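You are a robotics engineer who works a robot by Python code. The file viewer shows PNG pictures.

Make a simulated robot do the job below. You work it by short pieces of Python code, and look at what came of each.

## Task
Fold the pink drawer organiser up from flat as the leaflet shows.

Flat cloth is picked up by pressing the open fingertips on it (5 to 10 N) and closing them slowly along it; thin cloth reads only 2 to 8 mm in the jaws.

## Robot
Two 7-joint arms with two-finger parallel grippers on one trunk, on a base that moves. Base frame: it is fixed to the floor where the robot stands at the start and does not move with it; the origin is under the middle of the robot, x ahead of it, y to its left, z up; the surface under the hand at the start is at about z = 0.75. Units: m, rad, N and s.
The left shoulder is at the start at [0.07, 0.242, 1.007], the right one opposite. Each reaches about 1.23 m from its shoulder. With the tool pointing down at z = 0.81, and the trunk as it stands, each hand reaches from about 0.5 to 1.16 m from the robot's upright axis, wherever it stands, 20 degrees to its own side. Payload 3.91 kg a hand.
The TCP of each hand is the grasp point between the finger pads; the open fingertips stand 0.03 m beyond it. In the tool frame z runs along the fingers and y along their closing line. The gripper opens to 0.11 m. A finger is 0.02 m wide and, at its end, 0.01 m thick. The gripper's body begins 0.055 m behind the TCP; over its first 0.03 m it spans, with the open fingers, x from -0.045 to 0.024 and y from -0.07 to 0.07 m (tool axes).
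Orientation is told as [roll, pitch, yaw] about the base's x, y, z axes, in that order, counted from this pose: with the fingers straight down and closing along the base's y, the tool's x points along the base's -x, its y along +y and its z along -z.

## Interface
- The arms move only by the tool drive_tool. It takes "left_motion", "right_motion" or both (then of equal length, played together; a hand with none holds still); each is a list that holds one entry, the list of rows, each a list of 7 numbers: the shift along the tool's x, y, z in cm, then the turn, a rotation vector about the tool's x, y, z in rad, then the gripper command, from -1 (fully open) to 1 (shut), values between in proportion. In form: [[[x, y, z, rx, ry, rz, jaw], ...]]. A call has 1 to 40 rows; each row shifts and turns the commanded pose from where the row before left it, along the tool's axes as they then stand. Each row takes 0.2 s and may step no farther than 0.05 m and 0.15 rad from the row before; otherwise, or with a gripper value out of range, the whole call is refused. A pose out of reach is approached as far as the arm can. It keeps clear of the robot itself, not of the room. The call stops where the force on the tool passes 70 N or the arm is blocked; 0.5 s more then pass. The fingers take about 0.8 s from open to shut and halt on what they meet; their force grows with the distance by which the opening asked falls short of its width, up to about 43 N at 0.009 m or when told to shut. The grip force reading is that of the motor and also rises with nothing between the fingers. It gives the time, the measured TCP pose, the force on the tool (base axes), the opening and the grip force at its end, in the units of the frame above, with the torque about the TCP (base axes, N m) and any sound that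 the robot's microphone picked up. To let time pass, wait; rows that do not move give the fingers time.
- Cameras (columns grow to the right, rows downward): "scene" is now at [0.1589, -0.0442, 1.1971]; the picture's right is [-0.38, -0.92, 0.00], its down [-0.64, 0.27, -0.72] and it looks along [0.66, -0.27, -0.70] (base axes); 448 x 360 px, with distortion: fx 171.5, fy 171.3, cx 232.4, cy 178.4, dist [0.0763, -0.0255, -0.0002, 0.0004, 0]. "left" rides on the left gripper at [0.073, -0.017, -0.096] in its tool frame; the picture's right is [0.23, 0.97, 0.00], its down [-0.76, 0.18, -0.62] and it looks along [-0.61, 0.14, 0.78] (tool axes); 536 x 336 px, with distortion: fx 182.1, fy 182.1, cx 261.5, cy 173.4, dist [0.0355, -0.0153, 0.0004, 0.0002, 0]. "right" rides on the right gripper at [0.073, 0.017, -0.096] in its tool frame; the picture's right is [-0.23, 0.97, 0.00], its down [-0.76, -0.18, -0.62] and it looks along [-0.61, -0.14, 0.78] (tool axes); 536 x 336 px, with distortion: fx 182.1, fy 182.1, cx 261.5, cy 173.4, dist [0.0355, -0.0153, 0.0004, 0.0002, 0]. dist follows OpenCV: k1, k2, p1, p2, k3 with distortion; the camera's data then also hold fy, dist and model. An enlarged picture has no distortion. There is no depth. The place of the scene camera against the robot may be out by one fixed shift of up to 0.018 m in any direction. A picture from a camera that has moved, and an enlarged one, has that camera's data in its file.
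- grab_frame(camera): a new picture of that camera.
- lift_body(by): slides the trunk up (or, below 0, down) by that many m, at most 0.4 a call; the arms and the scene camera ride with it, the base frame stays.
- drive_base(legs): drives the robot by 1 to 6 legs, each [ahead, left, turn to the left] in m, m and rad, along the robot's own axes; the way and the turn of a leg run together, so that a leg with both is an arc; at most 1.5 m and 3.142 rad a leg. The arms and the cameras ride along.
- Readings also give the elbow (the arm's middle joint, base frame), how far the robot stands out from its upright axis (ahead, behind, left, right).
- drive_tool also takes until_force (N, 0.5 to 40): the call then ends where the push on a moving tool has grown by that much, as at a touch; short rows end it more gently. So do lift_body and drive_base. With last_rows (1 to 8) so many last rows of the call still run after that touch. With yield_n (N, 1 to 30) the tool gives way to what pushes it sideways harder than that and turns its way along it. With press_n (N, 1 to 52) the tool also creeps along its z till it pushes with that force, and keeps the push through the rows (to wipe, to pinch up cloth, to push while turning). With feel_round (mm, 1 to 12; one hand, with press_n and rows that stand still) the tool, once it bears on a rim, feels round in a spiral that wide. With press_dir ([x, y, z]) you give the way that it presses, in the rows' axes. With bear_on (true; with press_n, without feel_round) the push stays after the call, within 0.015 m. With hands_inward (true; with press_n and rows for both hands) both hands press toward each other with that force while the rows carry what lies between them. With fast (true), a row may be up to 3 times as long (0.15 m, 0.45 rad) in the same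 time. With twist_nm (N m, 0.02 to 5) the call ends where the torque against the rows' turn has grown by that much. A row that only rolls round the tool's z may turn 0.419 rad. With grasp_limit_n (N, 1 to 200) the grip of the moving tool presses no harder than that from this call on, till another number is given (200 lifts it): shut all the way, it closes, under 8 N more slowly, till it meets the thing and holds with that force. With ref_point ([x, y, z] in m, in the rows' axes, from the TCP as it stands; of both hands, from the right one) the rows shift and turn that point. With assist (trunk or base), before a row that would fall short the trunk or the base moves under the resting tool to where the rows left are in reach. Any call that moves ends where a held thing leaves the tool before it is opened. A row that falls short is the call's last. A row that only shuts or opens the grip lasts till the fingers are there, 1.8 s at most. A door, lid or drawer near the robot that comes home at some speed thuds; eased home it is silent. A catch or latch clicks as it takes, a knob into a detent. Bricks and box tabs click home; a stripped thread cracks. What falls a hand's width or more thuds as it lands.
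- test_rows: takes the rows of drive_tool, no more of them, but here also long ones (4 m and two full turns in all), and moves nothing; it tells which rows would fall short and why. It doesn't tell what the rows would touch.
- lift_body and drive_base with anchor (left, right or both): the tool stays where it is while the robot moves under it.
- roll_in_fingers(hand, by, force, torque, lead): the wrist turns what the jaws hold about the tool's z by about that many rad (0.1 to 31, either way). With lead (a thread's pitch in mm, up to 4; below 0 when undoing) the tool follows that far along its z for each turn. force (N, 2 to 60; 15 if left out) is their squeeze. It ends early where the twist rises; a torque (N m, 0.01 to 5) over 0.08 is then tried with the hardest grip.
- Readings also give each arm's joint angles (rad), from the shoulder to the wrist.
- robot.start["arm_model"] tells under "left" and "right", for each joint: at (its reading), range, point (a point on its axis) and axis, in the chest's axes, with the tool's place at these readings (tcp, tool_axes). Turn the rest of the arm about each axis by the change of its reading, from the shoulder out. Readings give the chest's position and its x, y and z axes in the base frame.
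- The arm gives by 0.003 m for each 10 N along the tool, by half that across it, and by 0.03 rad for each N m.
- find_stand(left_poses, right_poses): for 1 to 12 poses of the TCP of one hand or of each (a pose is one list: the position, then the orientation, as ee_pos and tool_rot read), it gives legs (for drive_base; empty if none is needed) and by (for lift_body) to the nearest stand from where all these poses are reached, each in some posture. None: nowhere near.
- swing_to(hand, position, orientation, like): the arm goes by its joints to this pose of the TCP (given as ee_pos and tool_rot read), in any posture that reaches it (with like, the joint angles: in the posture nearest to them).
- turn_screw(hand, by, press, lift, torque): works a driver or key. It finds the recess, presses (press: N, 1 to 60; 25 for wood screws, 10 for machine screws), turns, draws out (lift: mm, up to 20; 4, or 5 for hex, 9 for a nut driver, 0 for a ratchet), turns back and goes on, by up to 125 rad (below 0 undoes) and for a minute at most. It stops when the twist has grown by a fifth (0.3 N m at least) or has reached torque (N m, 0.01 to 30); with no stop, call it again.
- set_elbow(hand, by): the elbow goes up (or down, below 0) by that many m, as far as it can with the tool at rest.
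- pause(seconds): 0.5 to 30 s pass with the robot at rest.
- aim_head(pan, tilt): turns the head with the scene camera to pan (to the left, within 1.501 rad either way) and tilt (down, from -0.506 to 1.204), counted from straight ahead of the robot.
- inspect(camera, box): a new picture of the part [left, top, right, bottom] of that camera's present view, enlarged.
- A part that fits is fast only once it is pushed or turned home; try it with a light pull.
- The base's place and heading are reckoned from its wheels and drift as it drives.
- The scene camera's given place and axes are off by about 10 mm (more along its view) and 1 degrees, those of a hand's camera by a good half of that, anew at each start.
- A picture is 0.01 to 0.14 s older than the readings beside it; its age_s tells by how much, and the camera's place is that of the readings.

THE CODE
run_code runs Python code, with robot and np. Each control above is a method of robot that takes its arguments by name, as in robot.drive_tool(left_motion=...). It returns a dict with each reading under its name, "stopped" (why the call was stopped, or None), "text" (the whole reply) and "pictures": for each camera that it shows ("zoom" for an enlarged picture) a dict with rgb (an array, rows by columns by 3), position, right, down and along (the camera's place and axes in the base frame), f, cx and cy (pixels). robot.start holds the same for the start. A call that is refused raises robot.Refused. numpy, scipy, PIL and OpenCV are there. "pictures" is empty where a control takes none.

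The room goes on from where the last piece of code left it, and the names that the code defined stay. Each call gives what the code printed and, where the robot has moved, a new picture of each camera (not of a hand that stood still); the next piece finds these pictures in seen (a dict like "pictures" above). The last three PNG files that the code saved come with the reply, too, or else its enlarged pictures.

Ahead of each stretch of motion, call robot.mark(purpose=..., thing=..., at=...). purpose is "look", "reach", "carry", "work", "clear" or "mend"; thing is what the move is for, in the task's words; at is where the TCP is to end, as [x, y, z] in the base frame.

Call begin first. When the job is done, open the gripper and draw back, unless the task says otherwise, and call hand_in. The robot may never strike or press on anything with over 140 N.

Request:
begin()

```text
The code runs in /workdir/runs/start0.
time_s: 0.0
left_ee_pos: [0.6781, 0.0392, 1.0875]
left_tool_rot: [0.002, 0.003, 0.0]
left_contact_force: [0.2, 0.9, 0.0]
left_torque: [0.04, 0.0, -0.02]
left_finger_gap: 0.1098
left_finger_force: 0.0
left_joint angles: [1.653, 0.51, -1.126, 1.845, -1.361, 2.011, -1.744]
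left_elbow: [0.5588, 0.4762, 1.0619]
right_ee_pos: [0.6426, -0.5338, 1.0881]
right_tool_rot: [-0.001, 0.002, 0.001]
right_contact_force: [-0.4, 0.2, -0.3]
right_torque: [-0.03, -0.04, -0.05]
right_finger_gap: 0.1099
right_finger_force: 0.0
right_joint angles: [1.827, 1.295, -1.328, 1.841, -1.363, 2.016, -2.541]
right_elbow: [0.2407, -0.7521, 1.0628]
trunk travel left (down, up): [-0.452, 0.488]
robot x, y, heading: [0.0019, 0.0011, -0.003]
stands out: [0.731, 0.27, 0.564, 0.841]
chest position: [0.0089, -0.0048, 1.0068]
chest axes: [[1.0, 0.0, -0.0088], [0.0, 1.0, 0.003], [0.0088, -0.003, 1.0]]
head pan, tilt: [-0.391, 0.759]
at 0 s; pictures: scene, right, left
```

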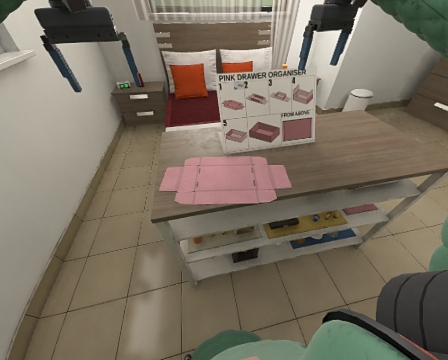

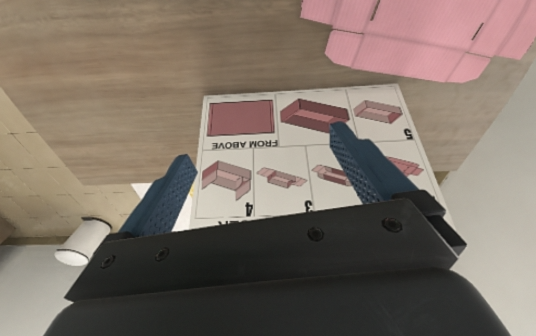

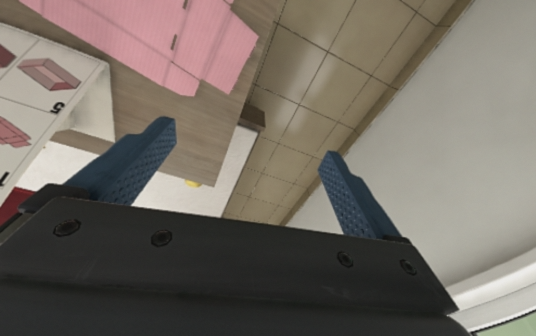

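```python
from PIL import Image
import os
print(robot.start.keys())
print(robot.start["arm_model"])
def save(p,name):
    Image.fromarray(np.asarray(p['rgb']).astype(np.uint8)).save(name)
r=robot.inspect(camera="scene",box=[212,65,322,160]); print(r['text']); save(r['pictures']['zoom'],'a.png')
print({k:(v if k!='rgb' else v.shape) for k,v in r['pictures']['zoom'].items()})
r=robot.inspect(camera="scene",box=[150,135,300,225]); save(r['pictures']['zoom'],'b.png')
r=robot.inspect(camera="right",box=[185,75,445,225]); save(r['pictures']['zoom'],'c.png')
```

```text
dict_keys(['stopped', 'text', 'time_s', 'left_ee_pos', 'left_tool_rot', 'left_contact_force', 'left_torque', 'left_finger_gap', 'left_finger_force', 'left_joint angles', 'left_elbow', 'right_ee_pos', 'right_tool_rot', 'right_contact_force', 'right_torque', 'right_finger_gap', 'right_finger_force', 'right_joint angles', 'right_elbow', 'trunk travel left (down, up)', 'robot x, y, heading', 'stands out', 'chest position', 'chest axes', 'head pan, tilt', 'pictures', 'arm_model'])
{'left': {'at': [1.65248, 0.50911, -1.12539, 1.84464, -1.36205, 2.01097, -1.74428], 'range': [[-1.15192, 2.96706], [-0.40143, 2.56563], [-2.56563, 2.56563], [0.03491, 2.51327], [-2.86234, 2.86234], [-2.00713, 2.00713], [-3.00197, 3.00197]], 'point': [[0.0612, 0.1589, 0.0008], [0.0612, 0.2456, 0.0005], [0.2023, 0.3247, 0.0131], [0.5463, 0.4801, 0.0599], [0.6052, 0.3476, 0.1365], [0.6558, 0.0458, 0.2834], [0.6567, 0.0455, 0.2285]], 'axis': [[0.0, -1.0, 0.003], [-0.0904, 0.003, 0.9959], [-0.8696, -0.4876, -0.0775], [0.2907, -0.3789, -0.8786], [-0.1491, 0.8891, -0.4328], [0.9848, 0.1727, 0.0156], [-0.0166, 0.0046, 0.9999]], 'slides': [False, False, False, False, False, False, False], 'tcp': [0.6589, 0.0449, 0.0935], 'tool_axes': [[-0.9999, -0.0001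, -0.0166], [0.0, 1.0, -0.0046], [0.0166, -0.0046, -0.9999]]}, 'right': {'at': [1.82788, 1.29538, -1.32767, 1.84097, -1.36293, 2.01551, -2.54102], 'range': [[-1.15192, 2.96706], [-0.40143, 2.56563], [-2.56563, 2.56563], [0.03491, 2.51327], [-2.86234, 2.86234], [-2.00713, 2.00713], [-3.00197, 3.00197]], 'point': [[0.0612, -0.1528, 0.0017], [0.0612, -0.2394, 0.002], [0.1037, -0.3955, 0.0141], [0.2341, -0.7499, 0.0599], [0.3696, -0.6998, 0.1376], [0.62, -0.5258, 0.2868], [0.6209, -0.5261, 0.2318]], 'axis': [[0.0, -1.0, 0.003], [0.2628, -0.0029, -0.9649], [0.2623, -0.9621, 0.0744], [-0.4785, -0.0628, 0.8758], [0.7375, 0.5125, 0.4397], [-0.565, 0.825, -0.0139], [0.0166, -0.0055, -0.9998]], 'slides': [False, False, False, False, False, False, False], 'tcp': [0.6232, -0.5269, 0.0968], 'tool_axes': [[-0.9999, -0.0001, -0.0166], [0.0, 1.0, -0.0055], [0.0166, -0.0055, -0.9998]]}}
3.88 times; it has an f, cx and cy of its own
{'position': array([ 0.1589, -0.0442,  1.1971]), 'right': array([-3.815e-01, -9.244e-01,  5.000e-04]), 'down': array([-0.6432,  0.265 , -0.7184]), 'along': array([ 0.6639, -0.2744, -0.6956]), 'f': 665.8, 'cx': 92.8, 'cy': 428.5, 'age_s': 0.092, 'rgb': (358, 448, 3)}
at 0 s; pictures: a.png, b.png, c.png
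```

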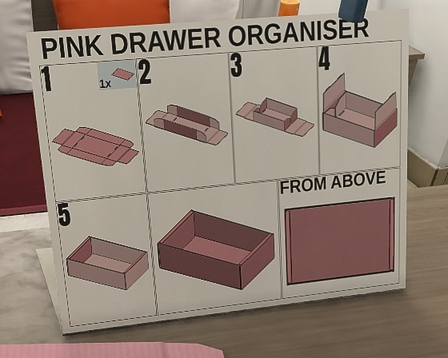

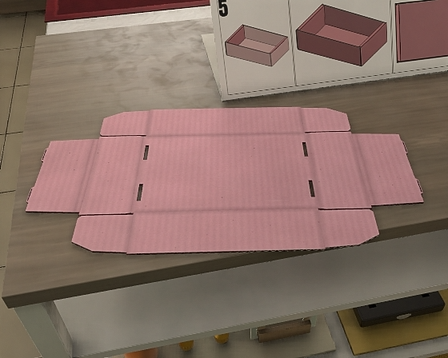

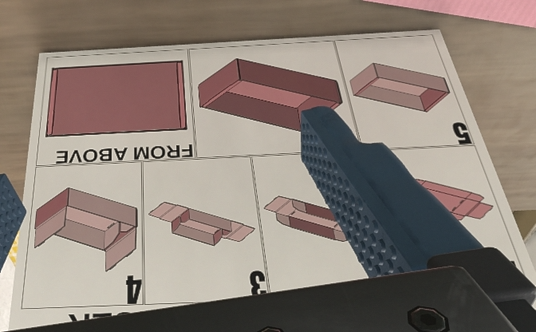

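```python
def zoom(cam,box,name,scale=2):
    r=robot.inspect(camera=cam,box=box); p=r['pictures']['zoom']
    im=Image.fromarray(np.asarray(p['rgb']).astype(np.uint8))
    if scale!=1: im=im.resize((int(im.width*scale),int(im.height*scale)),Image.LANCZOS)
    im.save(name); return p
z1=zoom("scene",[218,78,272,120],'a.png')
z2=zoom("scene",[263,74,317,116],'b.png')
z3=zoom("scene",[222,112,286,156],'c.png')
```

```text
at 0 s; pictures: a.png, b.png, c.png
```

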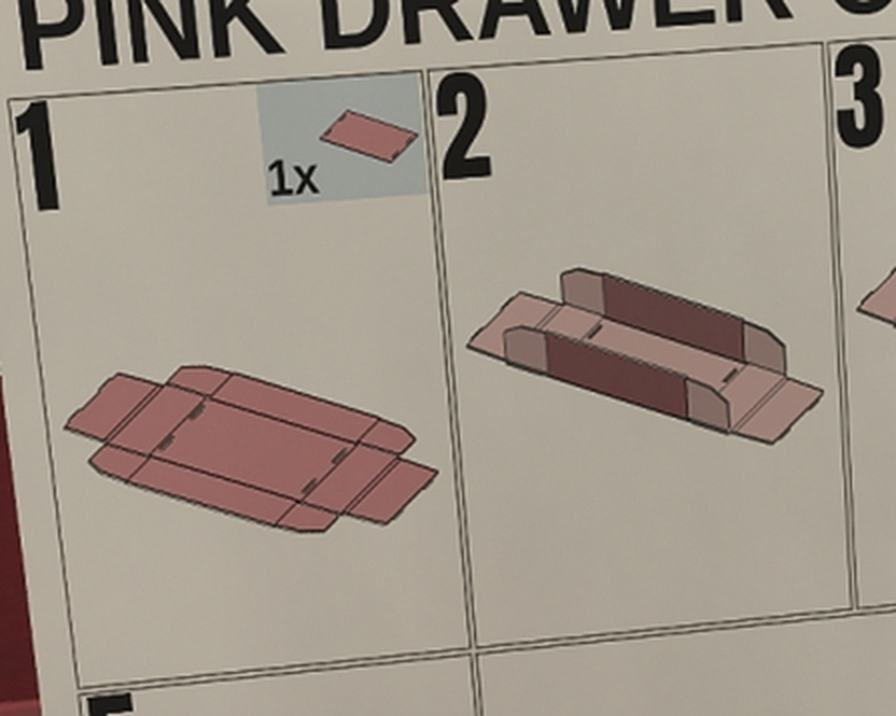

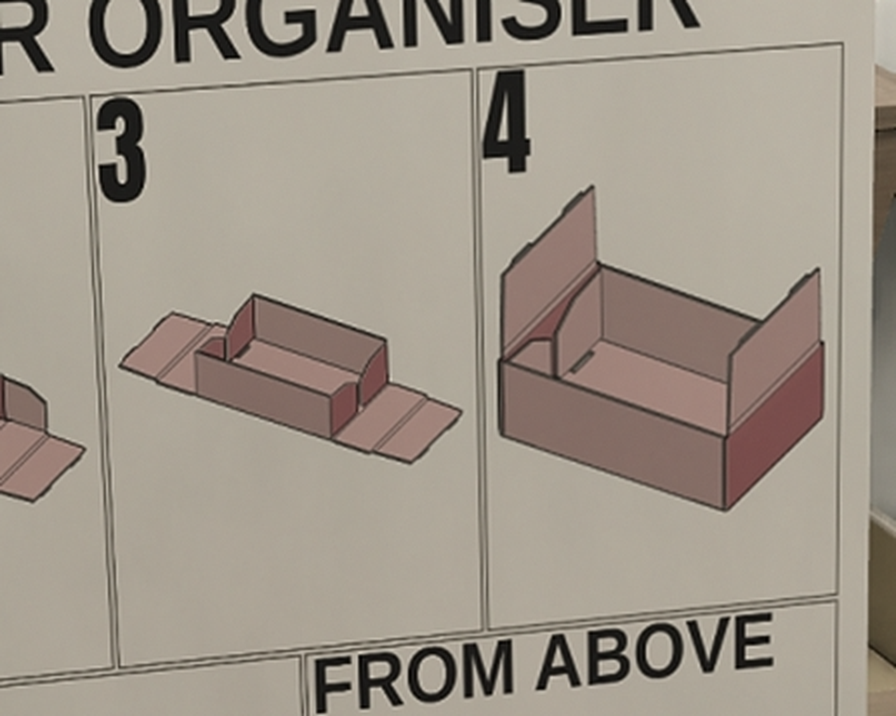

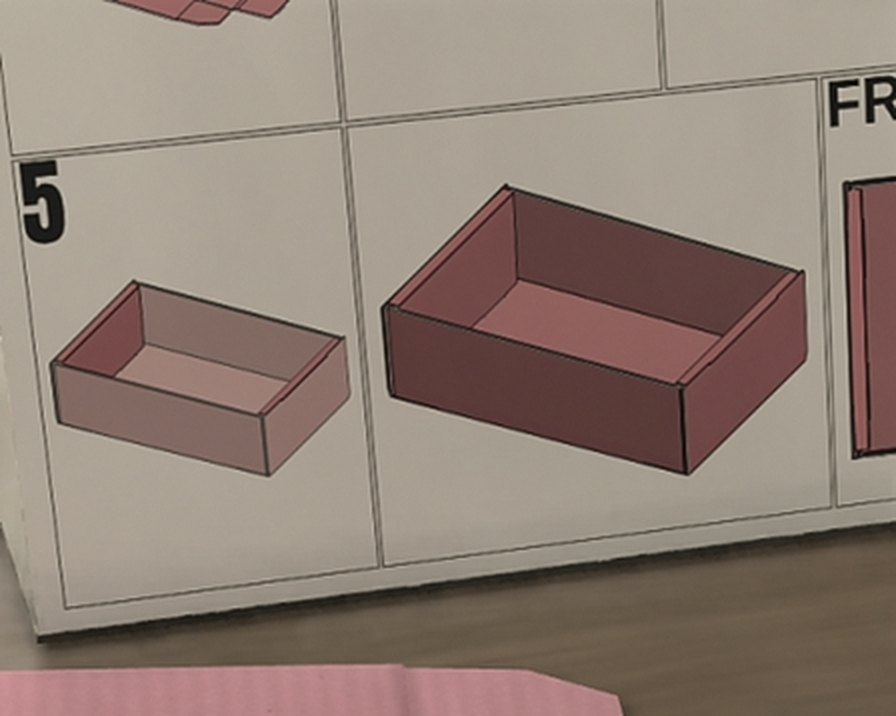

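```python
import cv2
def proj(p,X):
    X=np.asarray(X,float); d=X-np.asarray(p['position'])
    x=d@np.asarray(p['right']); y=d@np.asarray(p['down']); z=d@np.asarray(p['along'])
    x=x/z;y=y/z
    if p.get('dist') is not None:
        k1,k2,p1,p2,k3=p['dist']; r2=x*x+y*y; s=1+k1*r2+k2*r2**2+k3*r2**3
        x,y=x*s+2*p1*x*y+p2*(r2+2*x*x), y*s+p1*(r2+2*y*y)+2*p2*x*y
    return np.stack([p['f']*x+p['cx'], p.get('fy',p['f'])*y+p['cy']],-1), z
def ray(p,uv):
    x=(uv[0]-p['cx'])/p['f']; y=(uv[1]-p['cy'])/p.get('fy',p['f'])
    if p.get('dist') is not None:
        K=np.array([[p['f'],0,p['cx']],[0,p.get('fy',p['f']),p['cy']],[0,0,1]])
        x,y=cv2.undistortPoints(np.array([[uv]],float),K,np.array(p['dist'],float))[0,0]
    d=x*np.asarray(p['right'])+y*np.asarray(p['down'])+np.asarray(p['along'])
    return np.asarray(p['position']), d/np.linalg.norm(d)
def onplane(p,uv,z):
    o,d=ray(p,uv); return o+d*(z-o[2])/d[2]
def tri(rs):
    A=np.zeros((3,3));b=np.zeros(3)
    for o,d in rs:
        M=np.eye(3)-np.outer(d,d);A+=M;b+=M@o
    X=np.linalg.solve(A,b)
    return X,[np.linalg.norm(np.cross(X-o,d)) for o,d in rs]
zA=zoom("scene",[155,148,230,208],'a.png')
zB=zoom("scene",[220,148,295,208],'b.png')
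zR=zoom("right",[290,0,536,110],'c.png')
for z in (zA,zB,zR): print({k:(v if k!='rgb' else v.shape) for k,v in z.items()})
print({k:(v if k!='rgb' else v.shape) for k,v in robot.start['pictures']['left'].items()})
```

```text
{'position': array([ 0.1589, -0.0442,  1.1971]), 'right': array([-3.815e-01, -9.244e-01,  5.000e-04]), 'down': array([-0.6432,  0.265 , -0.7184]), 'along': array([ 0.6639, -0.2744, -0.6956]), 'f': 1025.1, 'cx': 459.4, 'cy': 181.3, 'age_s': 0.092, 'rgb': (358, 448, 3)}
{'position': array([ 0.1589, -0.0442,  1.1971]), 'right': array([-3.815e-01, -9.244e-01,  5.000e-04]), 'down': array([-0.6432,  0.265 , -0.7184]), 'along': array([ 0.6639, -0.2744, -0.6956]), 'f': 1025.1, 'cx': 75.8, 'cy': 181.3, 'age_s': 0.092, 'rgb': (358, 448, 3)}
{'position': array([ 0.5698, -0.5177,  1.1852]), 'right': array([2.271e-01, 9.739e-01, 4.000e-04]), 'down': array([ 0.7618, -0.1779,  0.6228]), 'along': array([ 0.6067, -0.1411, -0.7823]), 'f': 357.7, 'cx': -54.9, 'cy': 414.0, 'age_s': 0.088, 'rgb': (332, 536, 3)}
{'position': array([0.606 , 0.0218, 1.1835]), 'right': array([-0.2265,  0.974 ,  0.0016]), 'down': array([0.7625, 0.1763, 0.6226]), 'along': array([ 0.6062,  0.1422, -0.7825]), 'f': 182.1, 'cx': 261.5, 'cy': 173.4, 'fy': 182.1, 'dist': array([ 0.0355, -0.0153,  0.0004,  0.0002,  0.    ]), 'model': 'radial', 'age_s': 0.074, 'rgb': (336, 536, 3)}
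at 0 s; pictures: a.png, b.png, c.png
```

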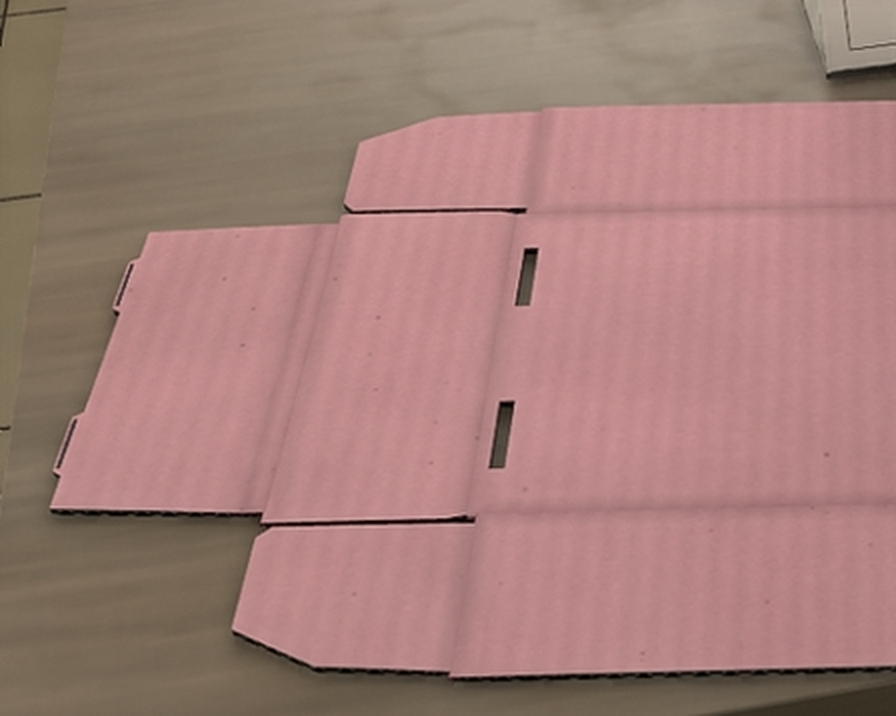

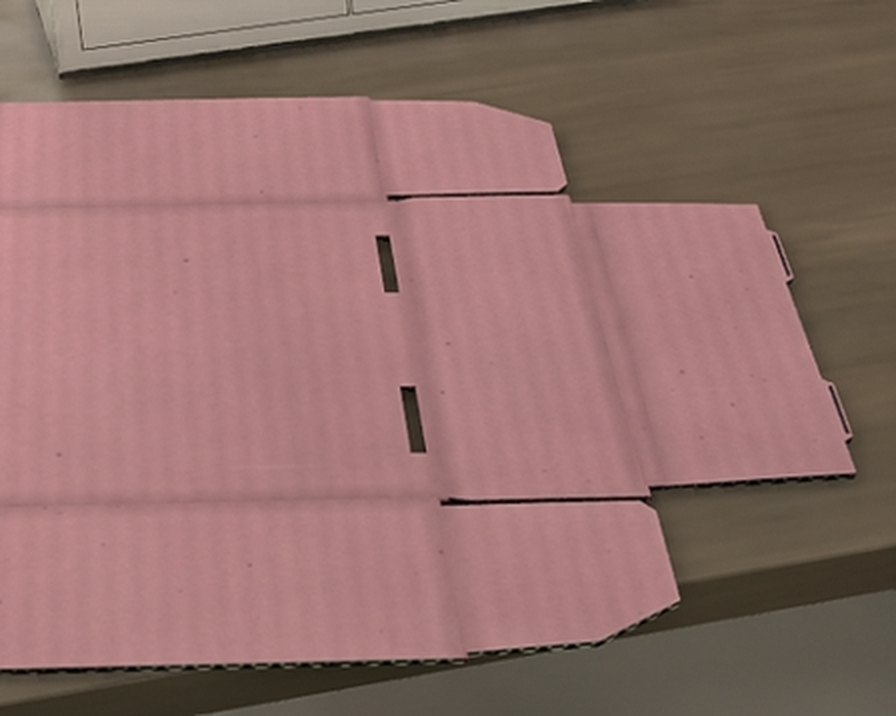

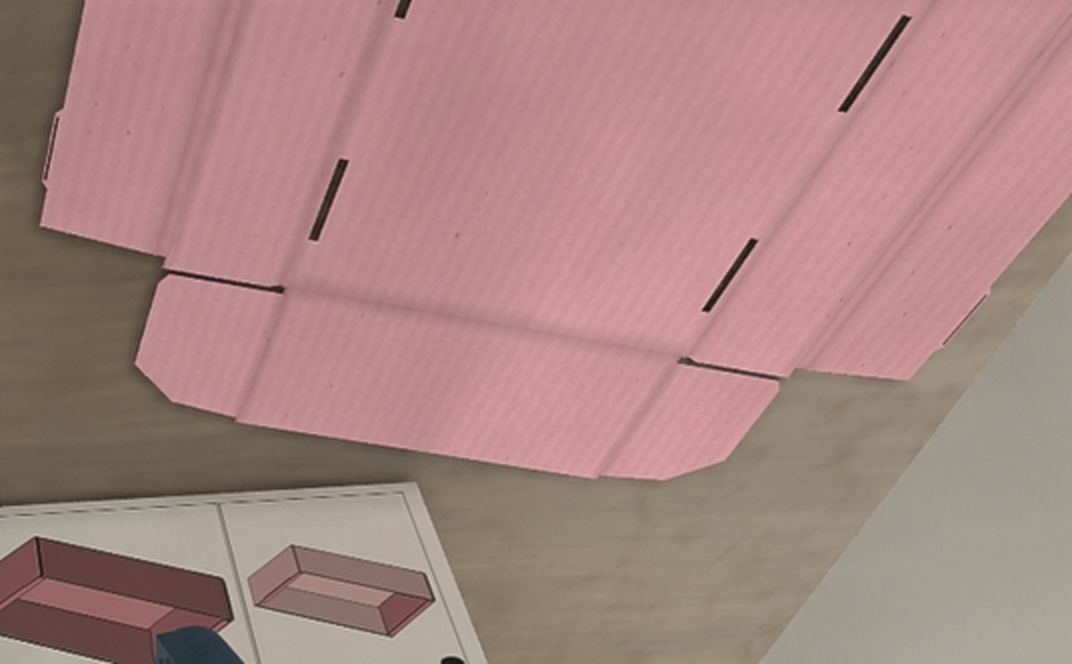

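```python
zL=zoom("left",[100,0,280,110],'a.png')
def h(u,v,s=2): return ((u+0.5)/s-0.5,(v+0.5)/s-0.5)
# slot ends
pts={'FLfar':[(zA,h(531,248)),(zR,h(706,311))],'FLnear':[(zA,h(522,306)),(zR,h(754,239))],
'NLfar':[(zA,h(507,401)),(zR,h(842,111))],'NLnear':[(zA,h(496,468)),(zR,h(907,16))],
'FRfar':[(zB,h(382,236)),(zR,h(313,240))],'FRnear':[(zB,h(392,292)),(zR,h(344,160))],
'NRfar':[(zB,h(407,386)),(zR,h(399,18))]}
for k,v in pts.items():
    X,e=tri([ray(p,uv) for p,uv in v]); print(k,X.round(4),np.round(e,4), [onplane(p,uv,0.753).round(4) for p,uv in v])
```

```text
FLfar [ 0.6842 -0.124   0.7474] [0.0035 0.0035] [array([ 0.6822, -0.1216,  0.753 ]), array([ 0.6801, -0.1328,  0.753 ])]
FLnear [ 0.658  -0.1142  0.7468] [0.0036 0.0036] [array([ 0.6556, -0.1117,  0.753 ]), array([ 0.6542, -0.1236,  0.753 ])]
NLfar [ 0.6172 -0.0989  0.7471] [0.0035 0.0035] [array([ 0.6154, -0.0966,  0.753 ]), array([ 0.6143, -0.1083,  0.753 ])]
NLnear [ 0.5909 -0.0889  0.7471] [0.0035 0.0035] [array([ 0.5892, -0.0866,  0.753 ]), array([ 0.5884, -0.0984,  0.753 ])]
FRfar [ 0.6113 -0.3184  0.7474] [0.004 0.004] [array([ 0.6098, -0.3133,  0.753 ]), array([ 0.6079, -0.324 ,  0.753 ])]
FRnear [ 0.5851 -0.3086  0.7475] [0.0039 0.0039] [array([ 0.5838, -0.3036,  0.753 ]), array([ 0.5821, -0.3142,  0.753 ])]
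NRfar [ 0.5446 -0.2931  0.7473] [0.004 0.004] [array([ 0.5435, -0.2881,  0.753 ]), array([ 0.5422, -0.2991,  0.753 ])]
at 0 s; pictures: a.png
```

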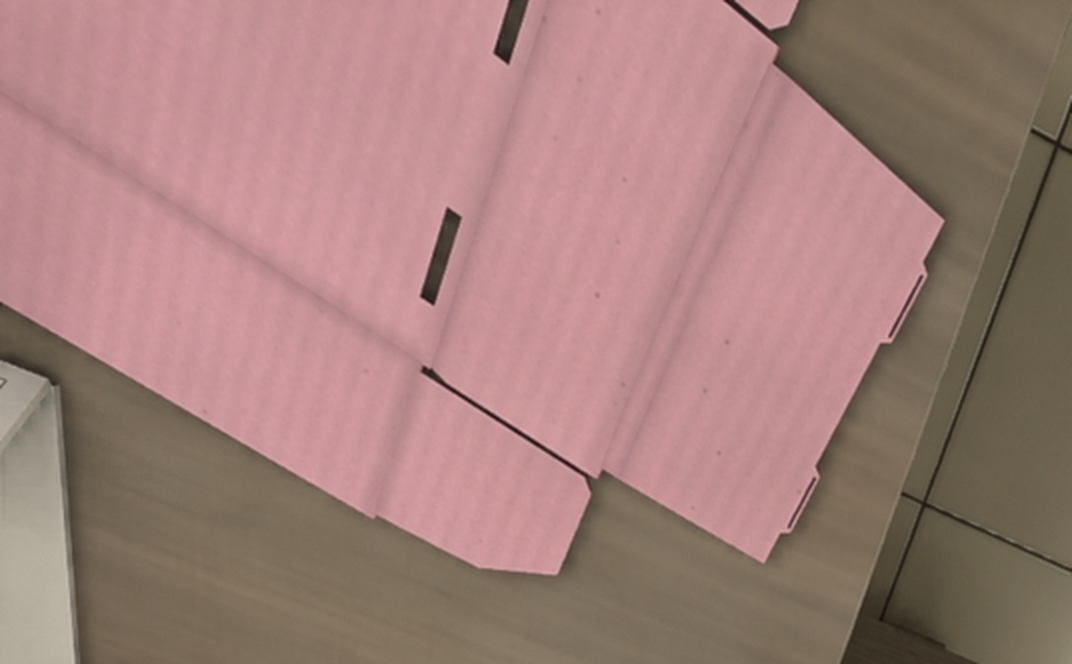

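```python
pts['FLfar'].append((zL,h(427,301)));pts['FLnear'].append((zL,h(454,211)));pts['NLfar'].append((zL,h(501,59)))
for k in ['FLfar','FLnear','NLfar']:
    v=pts[k]
    X,e=tri([ray(p,uv) for p,uv in v[1:]]); print(k,X.round(4),np.round(e,4), [onplane(p,uv,0.753).round(4) for p,uv in v])
def ortho(p,c,ax,ay,w,hh,res,z):
    # image right = ax, image up = ay
    us=(np.arange(int(w/res))+0.5)*res-w/2; vs=hh/2-(np.arange(int(hh/res))+0.5)*res
    U,V=np.meshgrid(us,vs)
    X=np.array([c[0],c[1],z])+U[...,None]*np.array(ax)+V[...,None]*np.array(ay)
    uv,zz=proj(p,X)
    uv[zz<0.01]=-10
    return cv2.remap(np.asarray(p['rgb']).astype(np.uint8),uv[...,0].astype(np.float32),uv[...,1].astype(np.float32),cv2.INTER_CUBIC)
P=[onplane(*pts[k][0],0.753) for k in ['FLfar','FRfar','NLnear']]
NRnear=onplane(zB,h(419,452),0.753)
C=(P[0]+P[1]+P[2]+NRnear)/4
ax=(P[1]-P[0]+NRnear-P[2]); ax/=np.linalg.norm(ax); ay=np.cross([0,0,1],ax)
print(C,ax,ay,np.arctan2(ay[1],ay[0]))
oa=ortho(zA,C,ax,ay,0.56,0.32,0.0005,0.753); ob=ortho(zB,C,ax,ay,0.56,0.32,0.0005,0.753)
o=oa.copy(); o[:,560:]=ob[:,560:]
Image.fromarray(o).save('a.png')
zW=zoom("scene",[130,60,430,260],'b.png')
Image.fromarray(ortho(zW,[0.7,-0.4],[0,-1,0],[1,0,0],1.4,1.0,0.00125,0.75)).save('c.png')
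```

```text
FLfar [ 0.6791 -0.1373  0.758 ] [0.0003 0.0003] [array([ 0.6822, -0.1216,  0.753 ]), array([ 0.6801, -0.1328,  0.753 ]), array([ 0.6803, -0.1392,  0.753 ])]
FLnear [ 0.6533 -0.1278  0.7575] [0. 0.] [array([ 0.6556, -0.1117,  0.753 ]), array([ 0.6542, -0.1236,  0.753 ]), array([ 0.6538, -0.1294,  0.753 ])]
NLfar [ 0.6137 -0.1126  0.7576] [0.0001 0.0001] [array([ 0.6154, -0.0966,  0.753 ]), array([ 0.6143, -0.1083,  0.753 ]), array([ 0.6137, -0.1141,  0.753 ])]
[ 0.59962461 -0.19998527  0.753     ] [-0.35238589 -0.93585479  0.        ] [ 0.93585479 -0.35238589  0.        ] -0.36011930511559076
at 0 s; pictures: a.png, b.png, c.png
```

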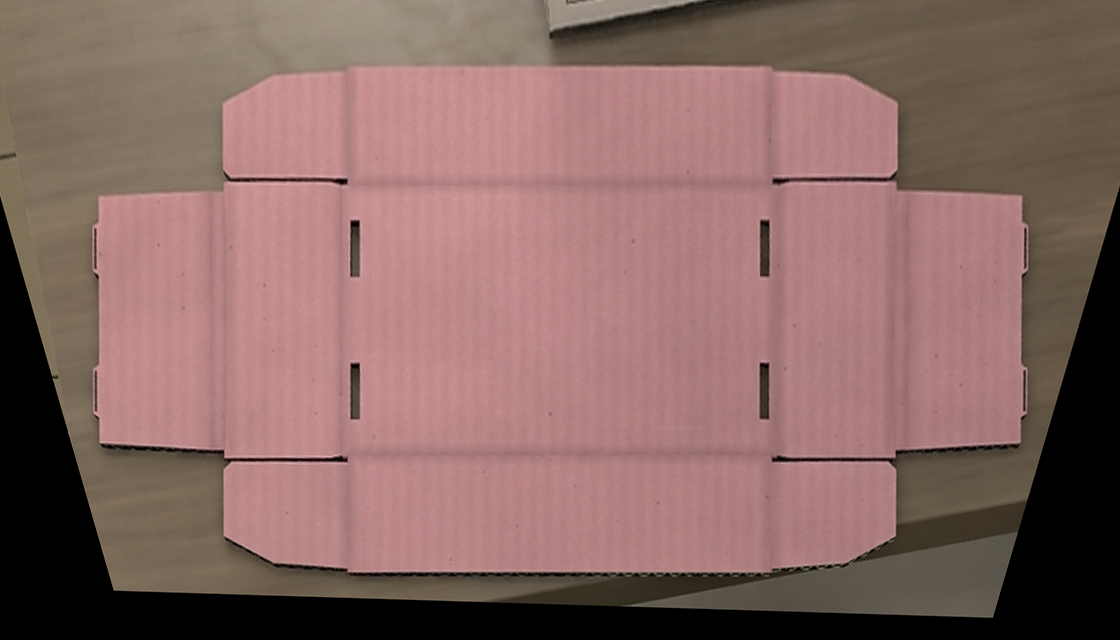

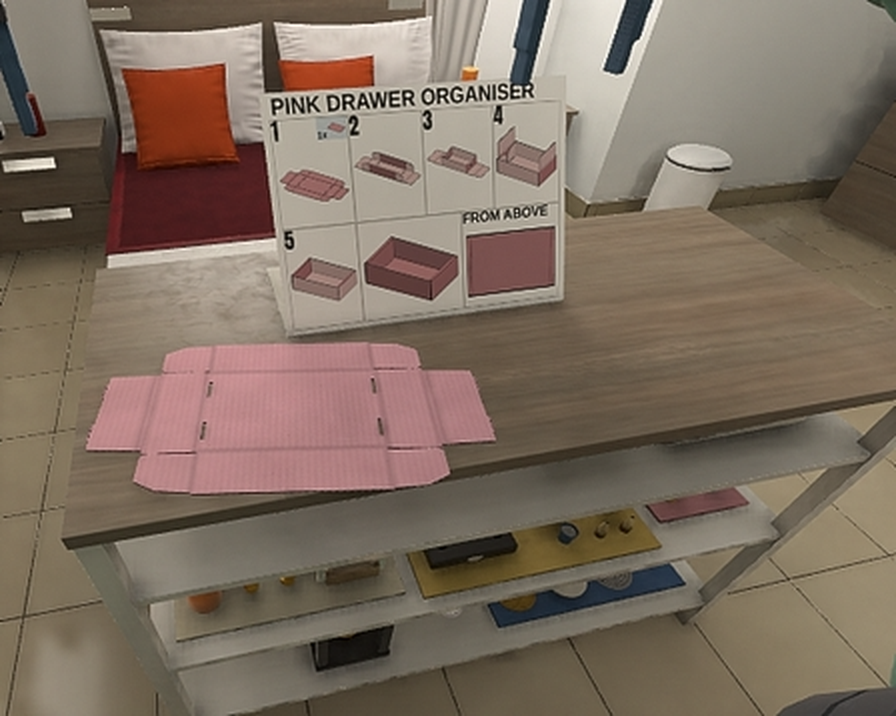

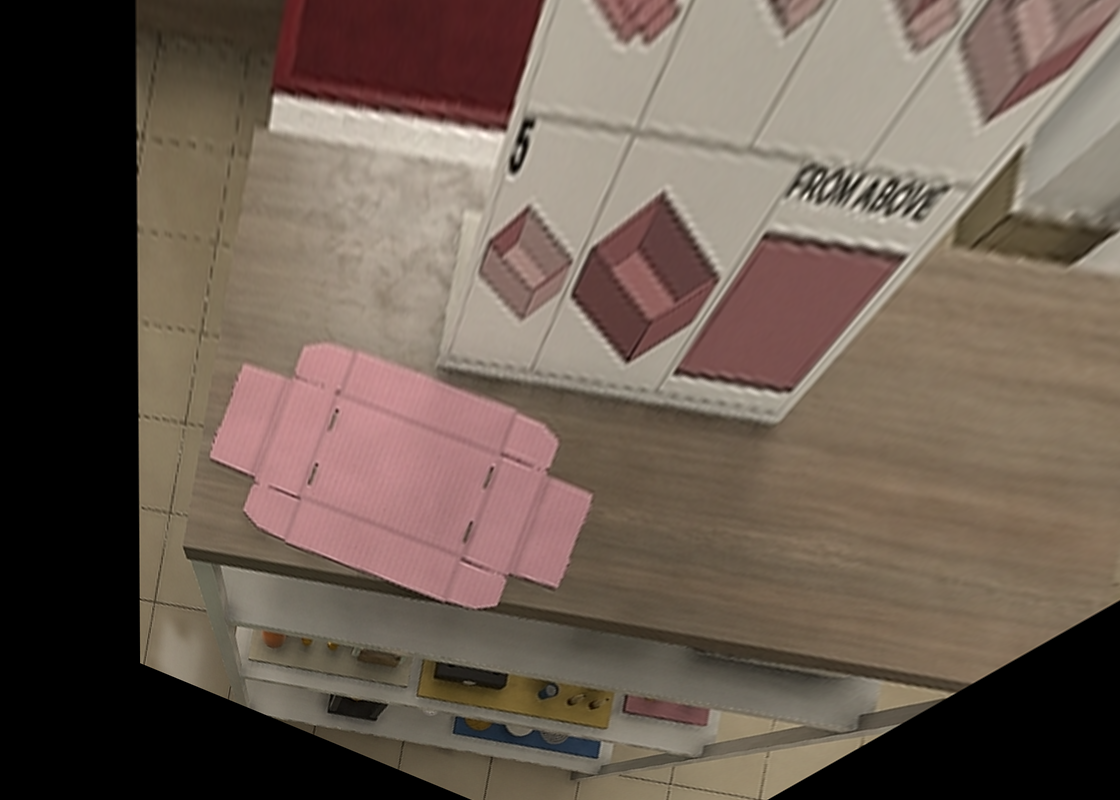

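```python
zFL=zoom("scene",[25,0,160,105],'a.png')
zFR=zoom("scene",[275,0,375,80],'b.png')
zFF=zoom("left",[60,100,420,260],'c.png')
```

```text
at 0 s; pictures: a.png, b.png, c.png
```

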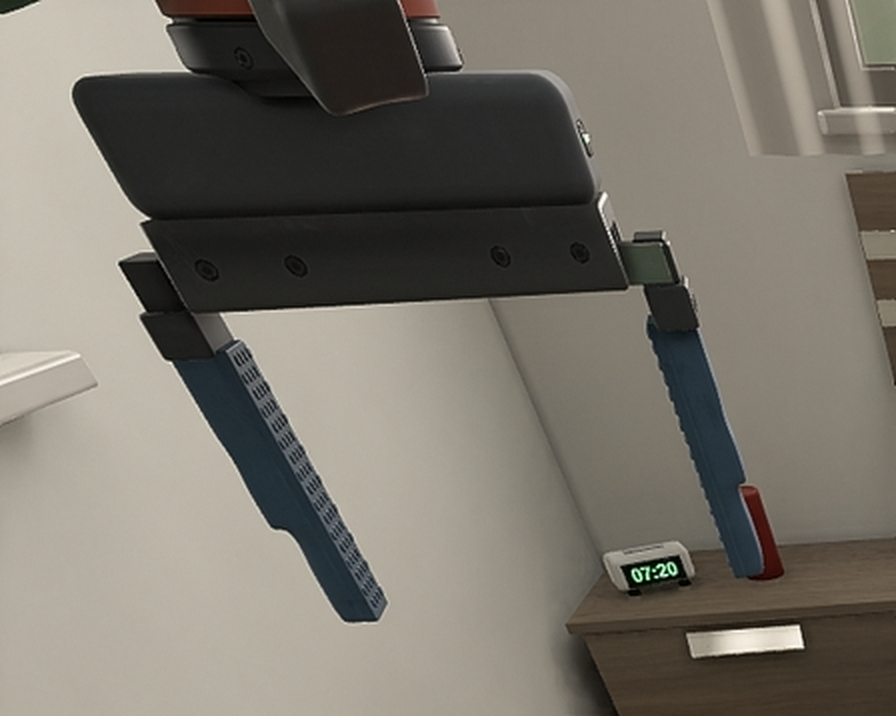

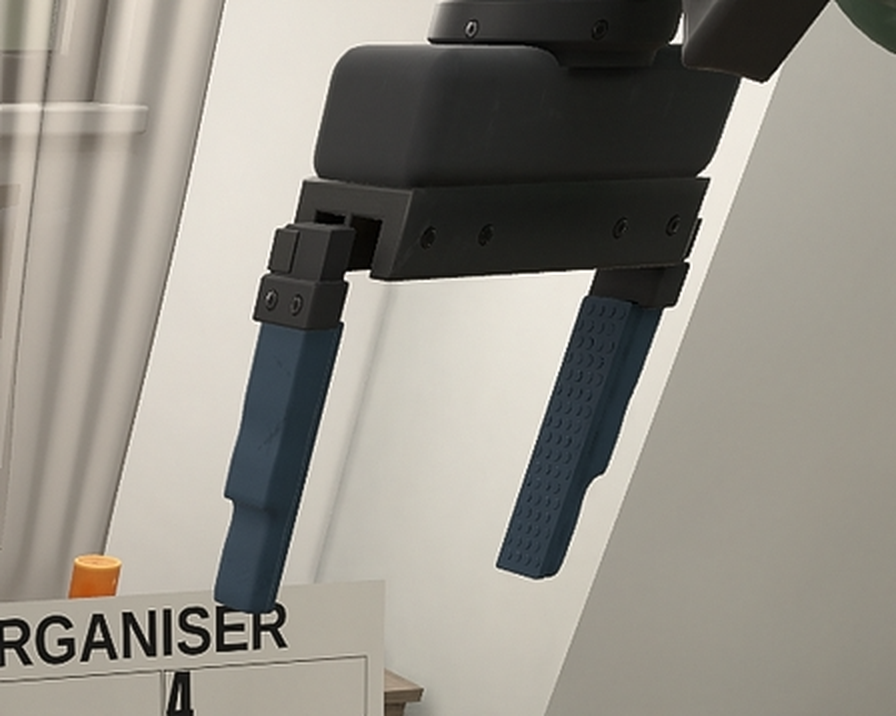

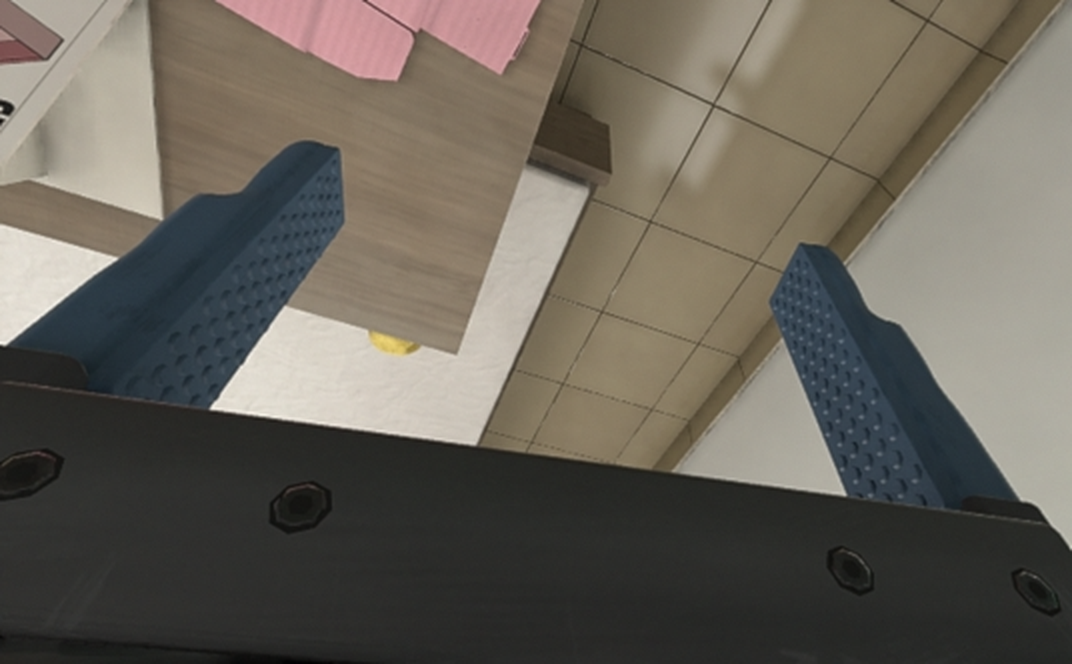

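```python
zFG=zoom("right",[100,80,460,240],'a.png')
zE=zoom("scene",[195,60,330,165],'b.png')
```

```text
at 0 s; pictures: a.png, b.png
```

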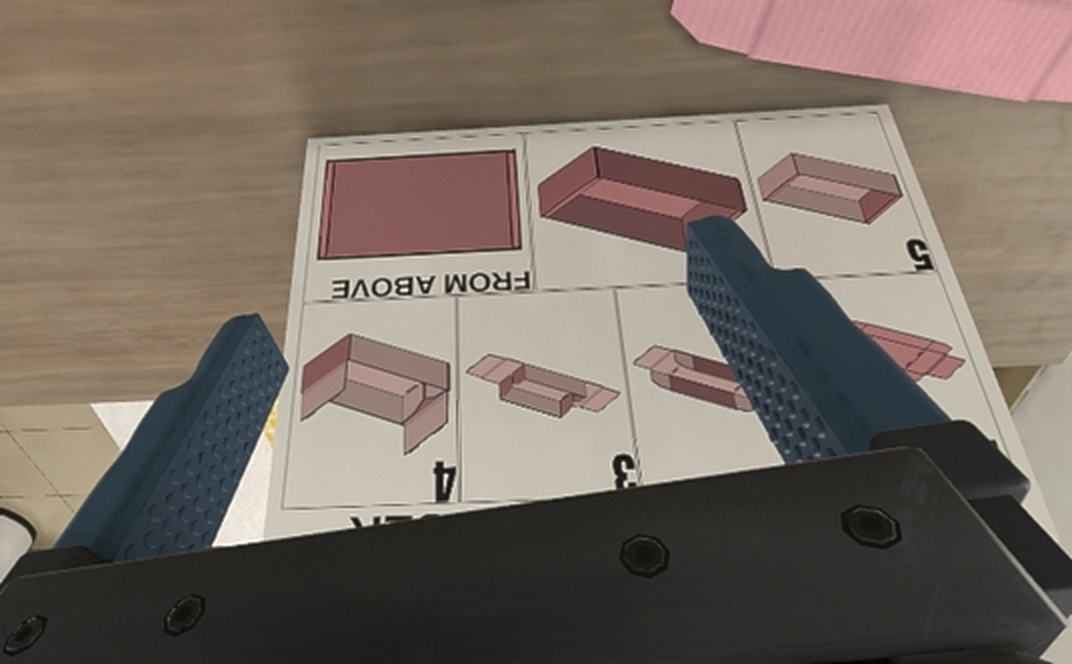

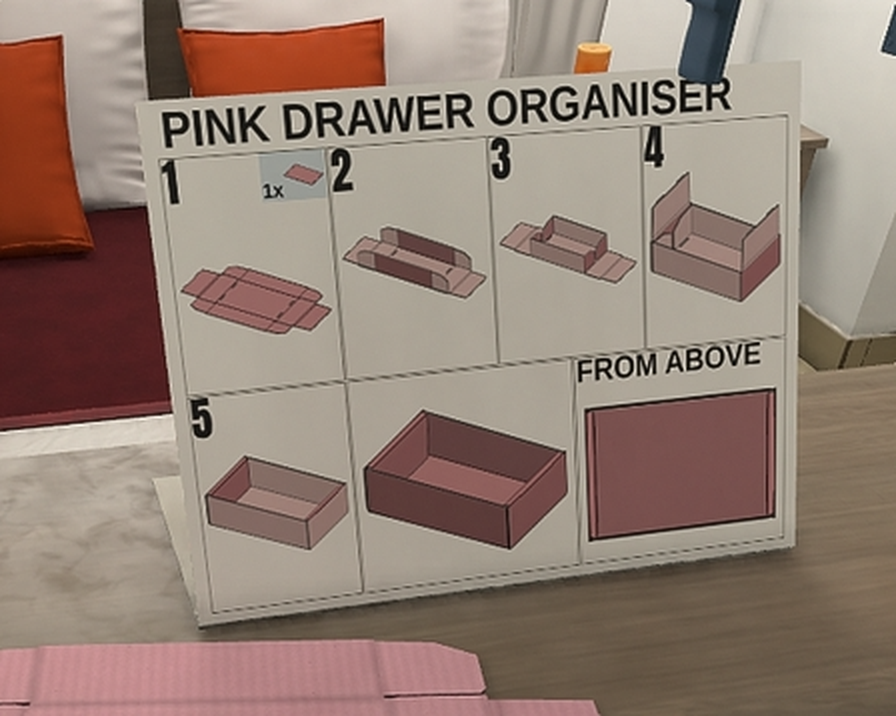

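```python
from scipy.spatial.transform import Rotation as Ro, Slerp
from scipy.optimize import least_squares
R0=np.diag([-1.,1,-1])
def Rof(rpy): return Ro.from_euler('xyz',rpy).as_matrix()@R0
def rpyof(R): return Ro.from_matrix(R@R0).as_euler('xyz')
S0=robot.start
def pose(s,hand): return np.array(s[hand+'_ee_pos'],float),Rof(s[hand+'_tool_rot'])
def corr(p,c):
    # c: 6 offsets in the camera's own axes
    M=np.stack([p['right'],p['down'],p['along']],1); U,_,Vt=np.linalg.svd(M); M=U@Vt
    q=dict(p); q['position']=np.asarray(p['position'])+M@c[:3]; M2=M@Ro.from_rotvec(c[3:]).as_matrix()
    q['right'],q['down'],q['along']=M2.T; return q
names=['so','si','A','B','W','I','E']
m0={'so':(102.3,49.8),'si':(102.3,21.7),'A':(168.3,108.5),'B':(143.5,122.5),'W':(106,126.3),'I':(230.7,62),'E':(167.5,68.7)}
obs=[]
def ob(cam,p,lst):
    for n,su,sv,u,v in lst: obs.append((cam,p,n,su,sv,h(u,v)))
ob('scene',zA,[('A',-1,1,359,142),('B',-1,1,440,117),('W',-1,1,544,107),('I',-1,1,149,233),('I',-1,-1,51,508),('A',-1,-1,233,628),('B',-1,-1,315,666),('W',-1,-1,449,676),('E',-1,-1,261,521),('E',-1,1,341,214),('so',-1,1,531,248),('si',-1,1,522,306),('si',-1,-1,507,401),('so',-1,-1,496,468)])
ob('scene',zB,[('W',1,1,370,97),('B',1,1,477,102),('A',1,1,552,124),('I',1,1,757,205),('I',1,-1,856,472),('A',1,-1,680,599),('B',1,-1,596,642),('W',1,-1,468,657),('E',1,-1,651,494),('E',1,1,570,196),('so',1,1,382,236),('si',1,1,392,292),('si',1,-1,407,386),('so',1,-1,419,452)])
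ob('right',zR,[('I',1,1,40,226),('A',1,1,135,364),('B',1,1,171,402),('W',1,1,236,422),('W',-1,1,597,479),('B',-1,1,664,480),('A',-1,1,725,461),('I',-1,1,909,380),('E',1,1,163,268),('E',-1,1,790,377),('so',-1,1,706,311),('si',-1,1,754,239),('si',-1,-1,842,111),('so',-1,-1,907,16),('so',1,1,313,240),('si',1,1,344,160),('si',1,-1,399,18)])
ob('left',zL,[('W',-1,1,375,518),('B',-1,1,480,568),('A',-1,1,557,575),('I',-1,1,765,563),('I',-1,-1,944,221),('E',-1,1,599,477),('E',-1,-1,779,47),('so',-1,1,427,301),('si',-1,1,454,211),('si',-1,-1,501,59)])
fobs=[]
def fo(cam,p,s,hand,lst):
    for sx,sy,u,v in lst: fobs.append((cam,p,pose(s,hand),s[hand+'_finger_gap'],sx,sy,h(u,v)))
fo('left',zFF,S0,'left',[(1,-1,340,149),(-1,-1,345,221),(1,1,800,244),(-1,1,769,301)])
fo('right',zFG,S0,'right',[(1,-1,258,313),(-1,-1,289,370),(1,1,689,222),(-1,1,686,292)])
fo('scene',zFL,S0,'left',[(1,1,376,621),(-1,1,388,603),(1,-1,735,577)])
fo('scene',zFR,S0,'right',[(1,-1,541,579),(-1,-1,497,567)])
cams=['scene','left','right']
def unpack(x):
    cc={c:x[6*i:6*i+6] for i,c in enumerate(cams)}
    B=x[18:22]; m={n:x[22+2*i:24+2*i] for i,n in enumerate(names)}; f=x[36:39]
    return cc,B,m,f
def resid(x):
    cc,B,m,f=unpack(x); r=[]
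    ay=np.array([np.cos(B[3]),np.sin(B[3]),0]); ax=np.cross(ay,[0,0,1])
    for cam,p,n,su,sv,uv in obs:
        X=B[:3]+ax*su*m[n][0]+ay*sv*m[n][1]
        r+=list((proj(corr(p,cc[cam]),X)[0]-uv)/0.7)
    for cam,p,(t,R),g,sx,sy,uv in fobs:
        X=t+R@np.array([sx*f[0],sy*(g/2+f[1]),f[2]])
        r+=list((proj(corr(p,cc[cam]),X)[0]-uv)/1.0)
    for c in cams:
        s=(0.012,0.017) if c=='scene' else (0.005,0.009)
        r+=list(cc[c][:3]/s[0])+list(cc[c][3:]/s[1])
    r+=list((f-np.array([0.01,0,0.03]))/np.array([0.002,0.0007,0.0005]))
    r+=[(B[2]-Z0[0])/Z0[1]]
    return np.array(r)
Z0=[0.753,0.01]
x0=np.r_[np.zeros(18),0.598,-0.214,0.753,-0.36,np.array([m0[n] for n in names]).ravel()/1000,0.01,0,0.03]
sol=least_squares(resid,x0,x_scale=0.01)
cc,B,m,f=unpack(sol.x)
sd=np.sqrt(np.diag(np.linalg.inv(sol.jac.T@sol.jac)))
np.set_printoptions(suppress=True,precision=4,linewidth=160)
print(cc,B,sd[18:22],{k:(v*1000).round(1) for k,v in m.items()},f,np.sqrt(np.mean(sol.fun**2)),np.abs(sol.fun).max())
def setframe(B):
    global C,AX,AY,MB
    C=np.array(B[:3]); AY=np.array([np.cos(B[3]),np.sin(B[3]),0]); AX=np.cross(AY,[0,0,1]); MB=np.stack([AX,AY,[0,0,1]],1)
setframe(B)
def W(p): return C+(np.asarray(p,float)/1000)@MB.T
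def Bx(X): return (np.asarray(X)-C)@MB*1000
for nm,a,b in [('BL',(201,626),(888,104)),('BR',(795,545),(307,138)),('TRin',(786,115),(282,508)),('midL',(186,397),(941,271))]:
    X,e=tri([ray(corr(zE,cc['scene']),h(*a)),ray(corr(zFG,cc['right']),h(*b))]); print(nm,X,Bx(X),e)
for uv in [(62,540),(96,268),(480,473),(890,401)]:
    print('table',Bx(onplane(corr(zW,cc['scene']),h(*uv),B[2]-0.003)))
```

```text
{'scene': array([ 0.0084, -0.0056,  0.0041, -0.0092, -0.0019,  0.0008]), 'left': array([ 0.0064, -0.0001,  0.0073,  0.0032, -0.0001,  0.0054]), 'right': array([ 0.004 , -0.0026,  0.0007, -0.0005, -0.0001,  0.0006])} [ 0.598  -0.2072  0.7513 -0.3618] [0.0011 0.0004 0.0009 0.0023] {'so': array([102.1,  48.9]), 'si': array([102. ,  21.3]), 'A': array([167.8, 106.7]), 'B': array([142.6, 120.4]), 'W': array([105.9, 124.7]), 'I': array([229.7,  60.7]), 'E': array([167.7,  67.8])} [0.0096 0.0008 0.0299] 0.49641776562117335 1.8779439730300447
BL [ 0.7291 -0.2523  0.7548] [ -4.2242 138.5549   3.4505] [np.float64(9.28145245703011e-05), np.float64(9.281452457023071e-05)]
BR [ 0.6564 -0.665   0.7566] [407.4939 216.6896   5.2326] [np.float64(0.001068325087044205), np.float64(0.0010683250870440267)]
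TRin [ 0.7909 -0.6792  0.9882] [373.1117 347.5243 236.8838] [np.float64(0.0014526656924282392), np.float64(0.0014526656924281015)]
midL [ 0.7956 -0.2719  0.8747] [ -9.4314 207.7358 123.3782] [np.float64(0.0004499272149673974), np.float64(0.0004499272149674937)]
table [-223.0543 -173.4471   -3.    ]
table [-324.1794  345.5242   -3.    ]
table [ 201.0805 -103.3839   -3.    ]
table [730.1578  -6.6457  -3.    ]
at 0 s; pictures: none, as the robot has not moved
```

```python
RD=np.array([[0,-1,0],[-1,0,0],[0,0,-1.]]).T   # tool axes in the box frame
def Rb(yaw=0,lu=0,lv=0):
    # lu: the hand's top leans toward +u; lv: toward +v (degrees)
    return MB@Ro.from_euler('y',lu,degrees=True).as_matrix()@Ro.from_euler('x',-lv,degrees=True).as_matrix()@Ro.from_euler('z',yaw,degrees=True).as_matrix()@RD
def jaw(gap): return float(np.clip(1-2*gap/110,-1,1))
def wp(p,gap,yaw=0,lu=0,lv=0,off=(0,0,30),step=None):
    R=Rb(yaw,lu,lv); return dict(t=W(p)-R@(np.array(off,float)/1000),R=R,g=gap,step=step)
S=dict(S0); G={'left':110,'right':110}
def cur(hand):
    t,R=pose(S,hand); return dict(t=t,R=R,g=G[hand],step=None)
def sample(start,wps,step=30,rstep=0.12,n=None):
    P=[start]+list(wps); d=[0]
    for a,b in zip(P[:-1],P[1:]):
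        st=(b['step'] or step)/1000
        d.append(d[-1]+max(np.linalg.norm(b['t']-a['t'])/st,np.linalg.norm(Ro.from_matrix(a['R'].T@b['R']).as_rotvec())/rstep,abs(b['g']-a['g'])/30,1e-3))
    k=np.maximum(1,np.ceil(np.diff(d)-0.05)).astype(int)
    if n is not None:
        while k.sum()<n: k[np.argmax(np.diff(d)/k)]+=1
    out=[]
    for a,b,kk in zip(P[:-1],P[1:],k):
        rv=Ro.from_matrix(a['R'].T@b['R']).as_rotvec()
        for i in range(1,kk+1):
            s=i/kk; out.append(dict(t=a['t']+(b['t']-a['t'])*s,R=a['R']@Ro.from_rotvec(rv*s).as_matrix(),g=a['g']+(b['g']-a['g'])*s))
    return out
def torows(start,ps):
    rows=[];a=start
    for b in ps:
        rows.append([float(x) for x in list(a['R'].T@(b['t']-a['t'])*100)+list(Ro.from_matrix(a['R'].T@b['R']).as_rotvec())]+[jaw(b['g'])]); a=b
    return rows
def tip(hand,off=(0,0,30),s=None):
    t,R=pose(s or S,hand); return Bx(t+R@(np.array(off,float)/1000))
def lean(hand):
    t,R=pose(S,hand); Q=MB.T@R@RD.T; return np.degrees(Ro.from_matrix(Q).as_rotvec())
def report(r,hands=('left','right')):
    S.update({k:v for k,v in r.items() if k!='pictures'})
    print('t',r.get('time_s'),'stopped:',r['stopped'])
    for hd in hands:
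        print(' ',hd,'tip',tip(hd).round(1),'rot',lean(hd).round(1),'F',(np.array(S[hd+'_contact_force'])@MB).round(1),'gap',S[hd+'_finger_gap'],S[hd+'_finger_force'])
    known=('time_s','left_','right_','trunk','robot x','stands','chest','head')
    for l in r['text'].split('\n'):
        if l.strip() and (not l.startswith(known) or 'mean' in l): print('   >',l)
def plan(left=None,right=None,step=30,rstep=0.12,hold=0,starts={}):
    d={k:v for k,v in (('left',left),('right',right)) if v is not None}
    st={k:starts.get(k) or cur(k) for k in d}
    n=max(len(sample(st[k],v,step,rstep)) for k,v in d.items())
    kw={}
    for k,v in d.items():
        ps=sample(st[k],v,step,rstep,n); ps+= [ps[-1]]*hold
        kw[k+'_motion']=[torows(st[k],ps)]
    return kw,d
def go(left=None,right=None,step=30,rstep=0.12,hold=0,starts={},**opt):
    kw,d=plan(left,right,step,rstep,hold,starts)
    r=robot.drive_tool(**kw,**opt)
    for k,v in d.items(): G[k]=v[-1]['g']
    report(r); return r
def test(left=None,right=None,step=45,rstep=0.14):
    kw,d=plan(left,right,step,rstep); r=robot.test_rows(**kw); print(len(list(kw.values())[0][0]),r['text']); return r
def mark(purpose,thing,w): robot.mark(purpose=purpose,thing=thing,at=[float(x) for x in w['t']])
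def p6(w): return [float(x) for x in list(w['t'])+list(rpyof(w['R']))]
LP=[wp(p,0) for p in [(-85,137,0),(-85,50,40),(-85,-137,0),(-85,-50,40),(-155,-85,10),(-155,85,10),(-245,0,0),(-60,0,140),(-75,0,0)]]
RP=[wp(p,0) for p in [(75,0,0),(155,-85,10),(155,85,10),(245,0,0),(60,0,140),(155,-85,80)]]
print(robot.find_stand(left_poses=[p6(w) for w in LP],right_poses=[p6(w) for w in RP])['text'])
test(left=[wp((-95,140,80),0),wp((-85,142,8),0)],right=[wp((75,0,80),110),wp((75,0,6),110)])
test(left=[wp((-85,142,0),0),wp((-85,50,40),0),wp((-85,50,70),0),wp((-85,-140,0),0),wp((-85,-50,40),0),wp((-155,-85,10),0),wp((-90,-20,10),0)],right=[wp((75,0,0),110)]*7,step=1000)
test(right=[wp((75,0,0),110),wp((155,-85,80),0),wp((155,-85,10),0),wp((90,-20,10),0),wp((155,85,10),0),wp((245,0,0),0),wp((150,0,120),0,lu=30),wp((70,0,130),0)],left=[wp((-75,0,0),110)]*8,step=1000,rstep=3)
```

```text
legs: []
by: 0.0
10 every row is in reach
10 every row is in reach
11 every row is in reach
at 0 s; pictures: scene
```

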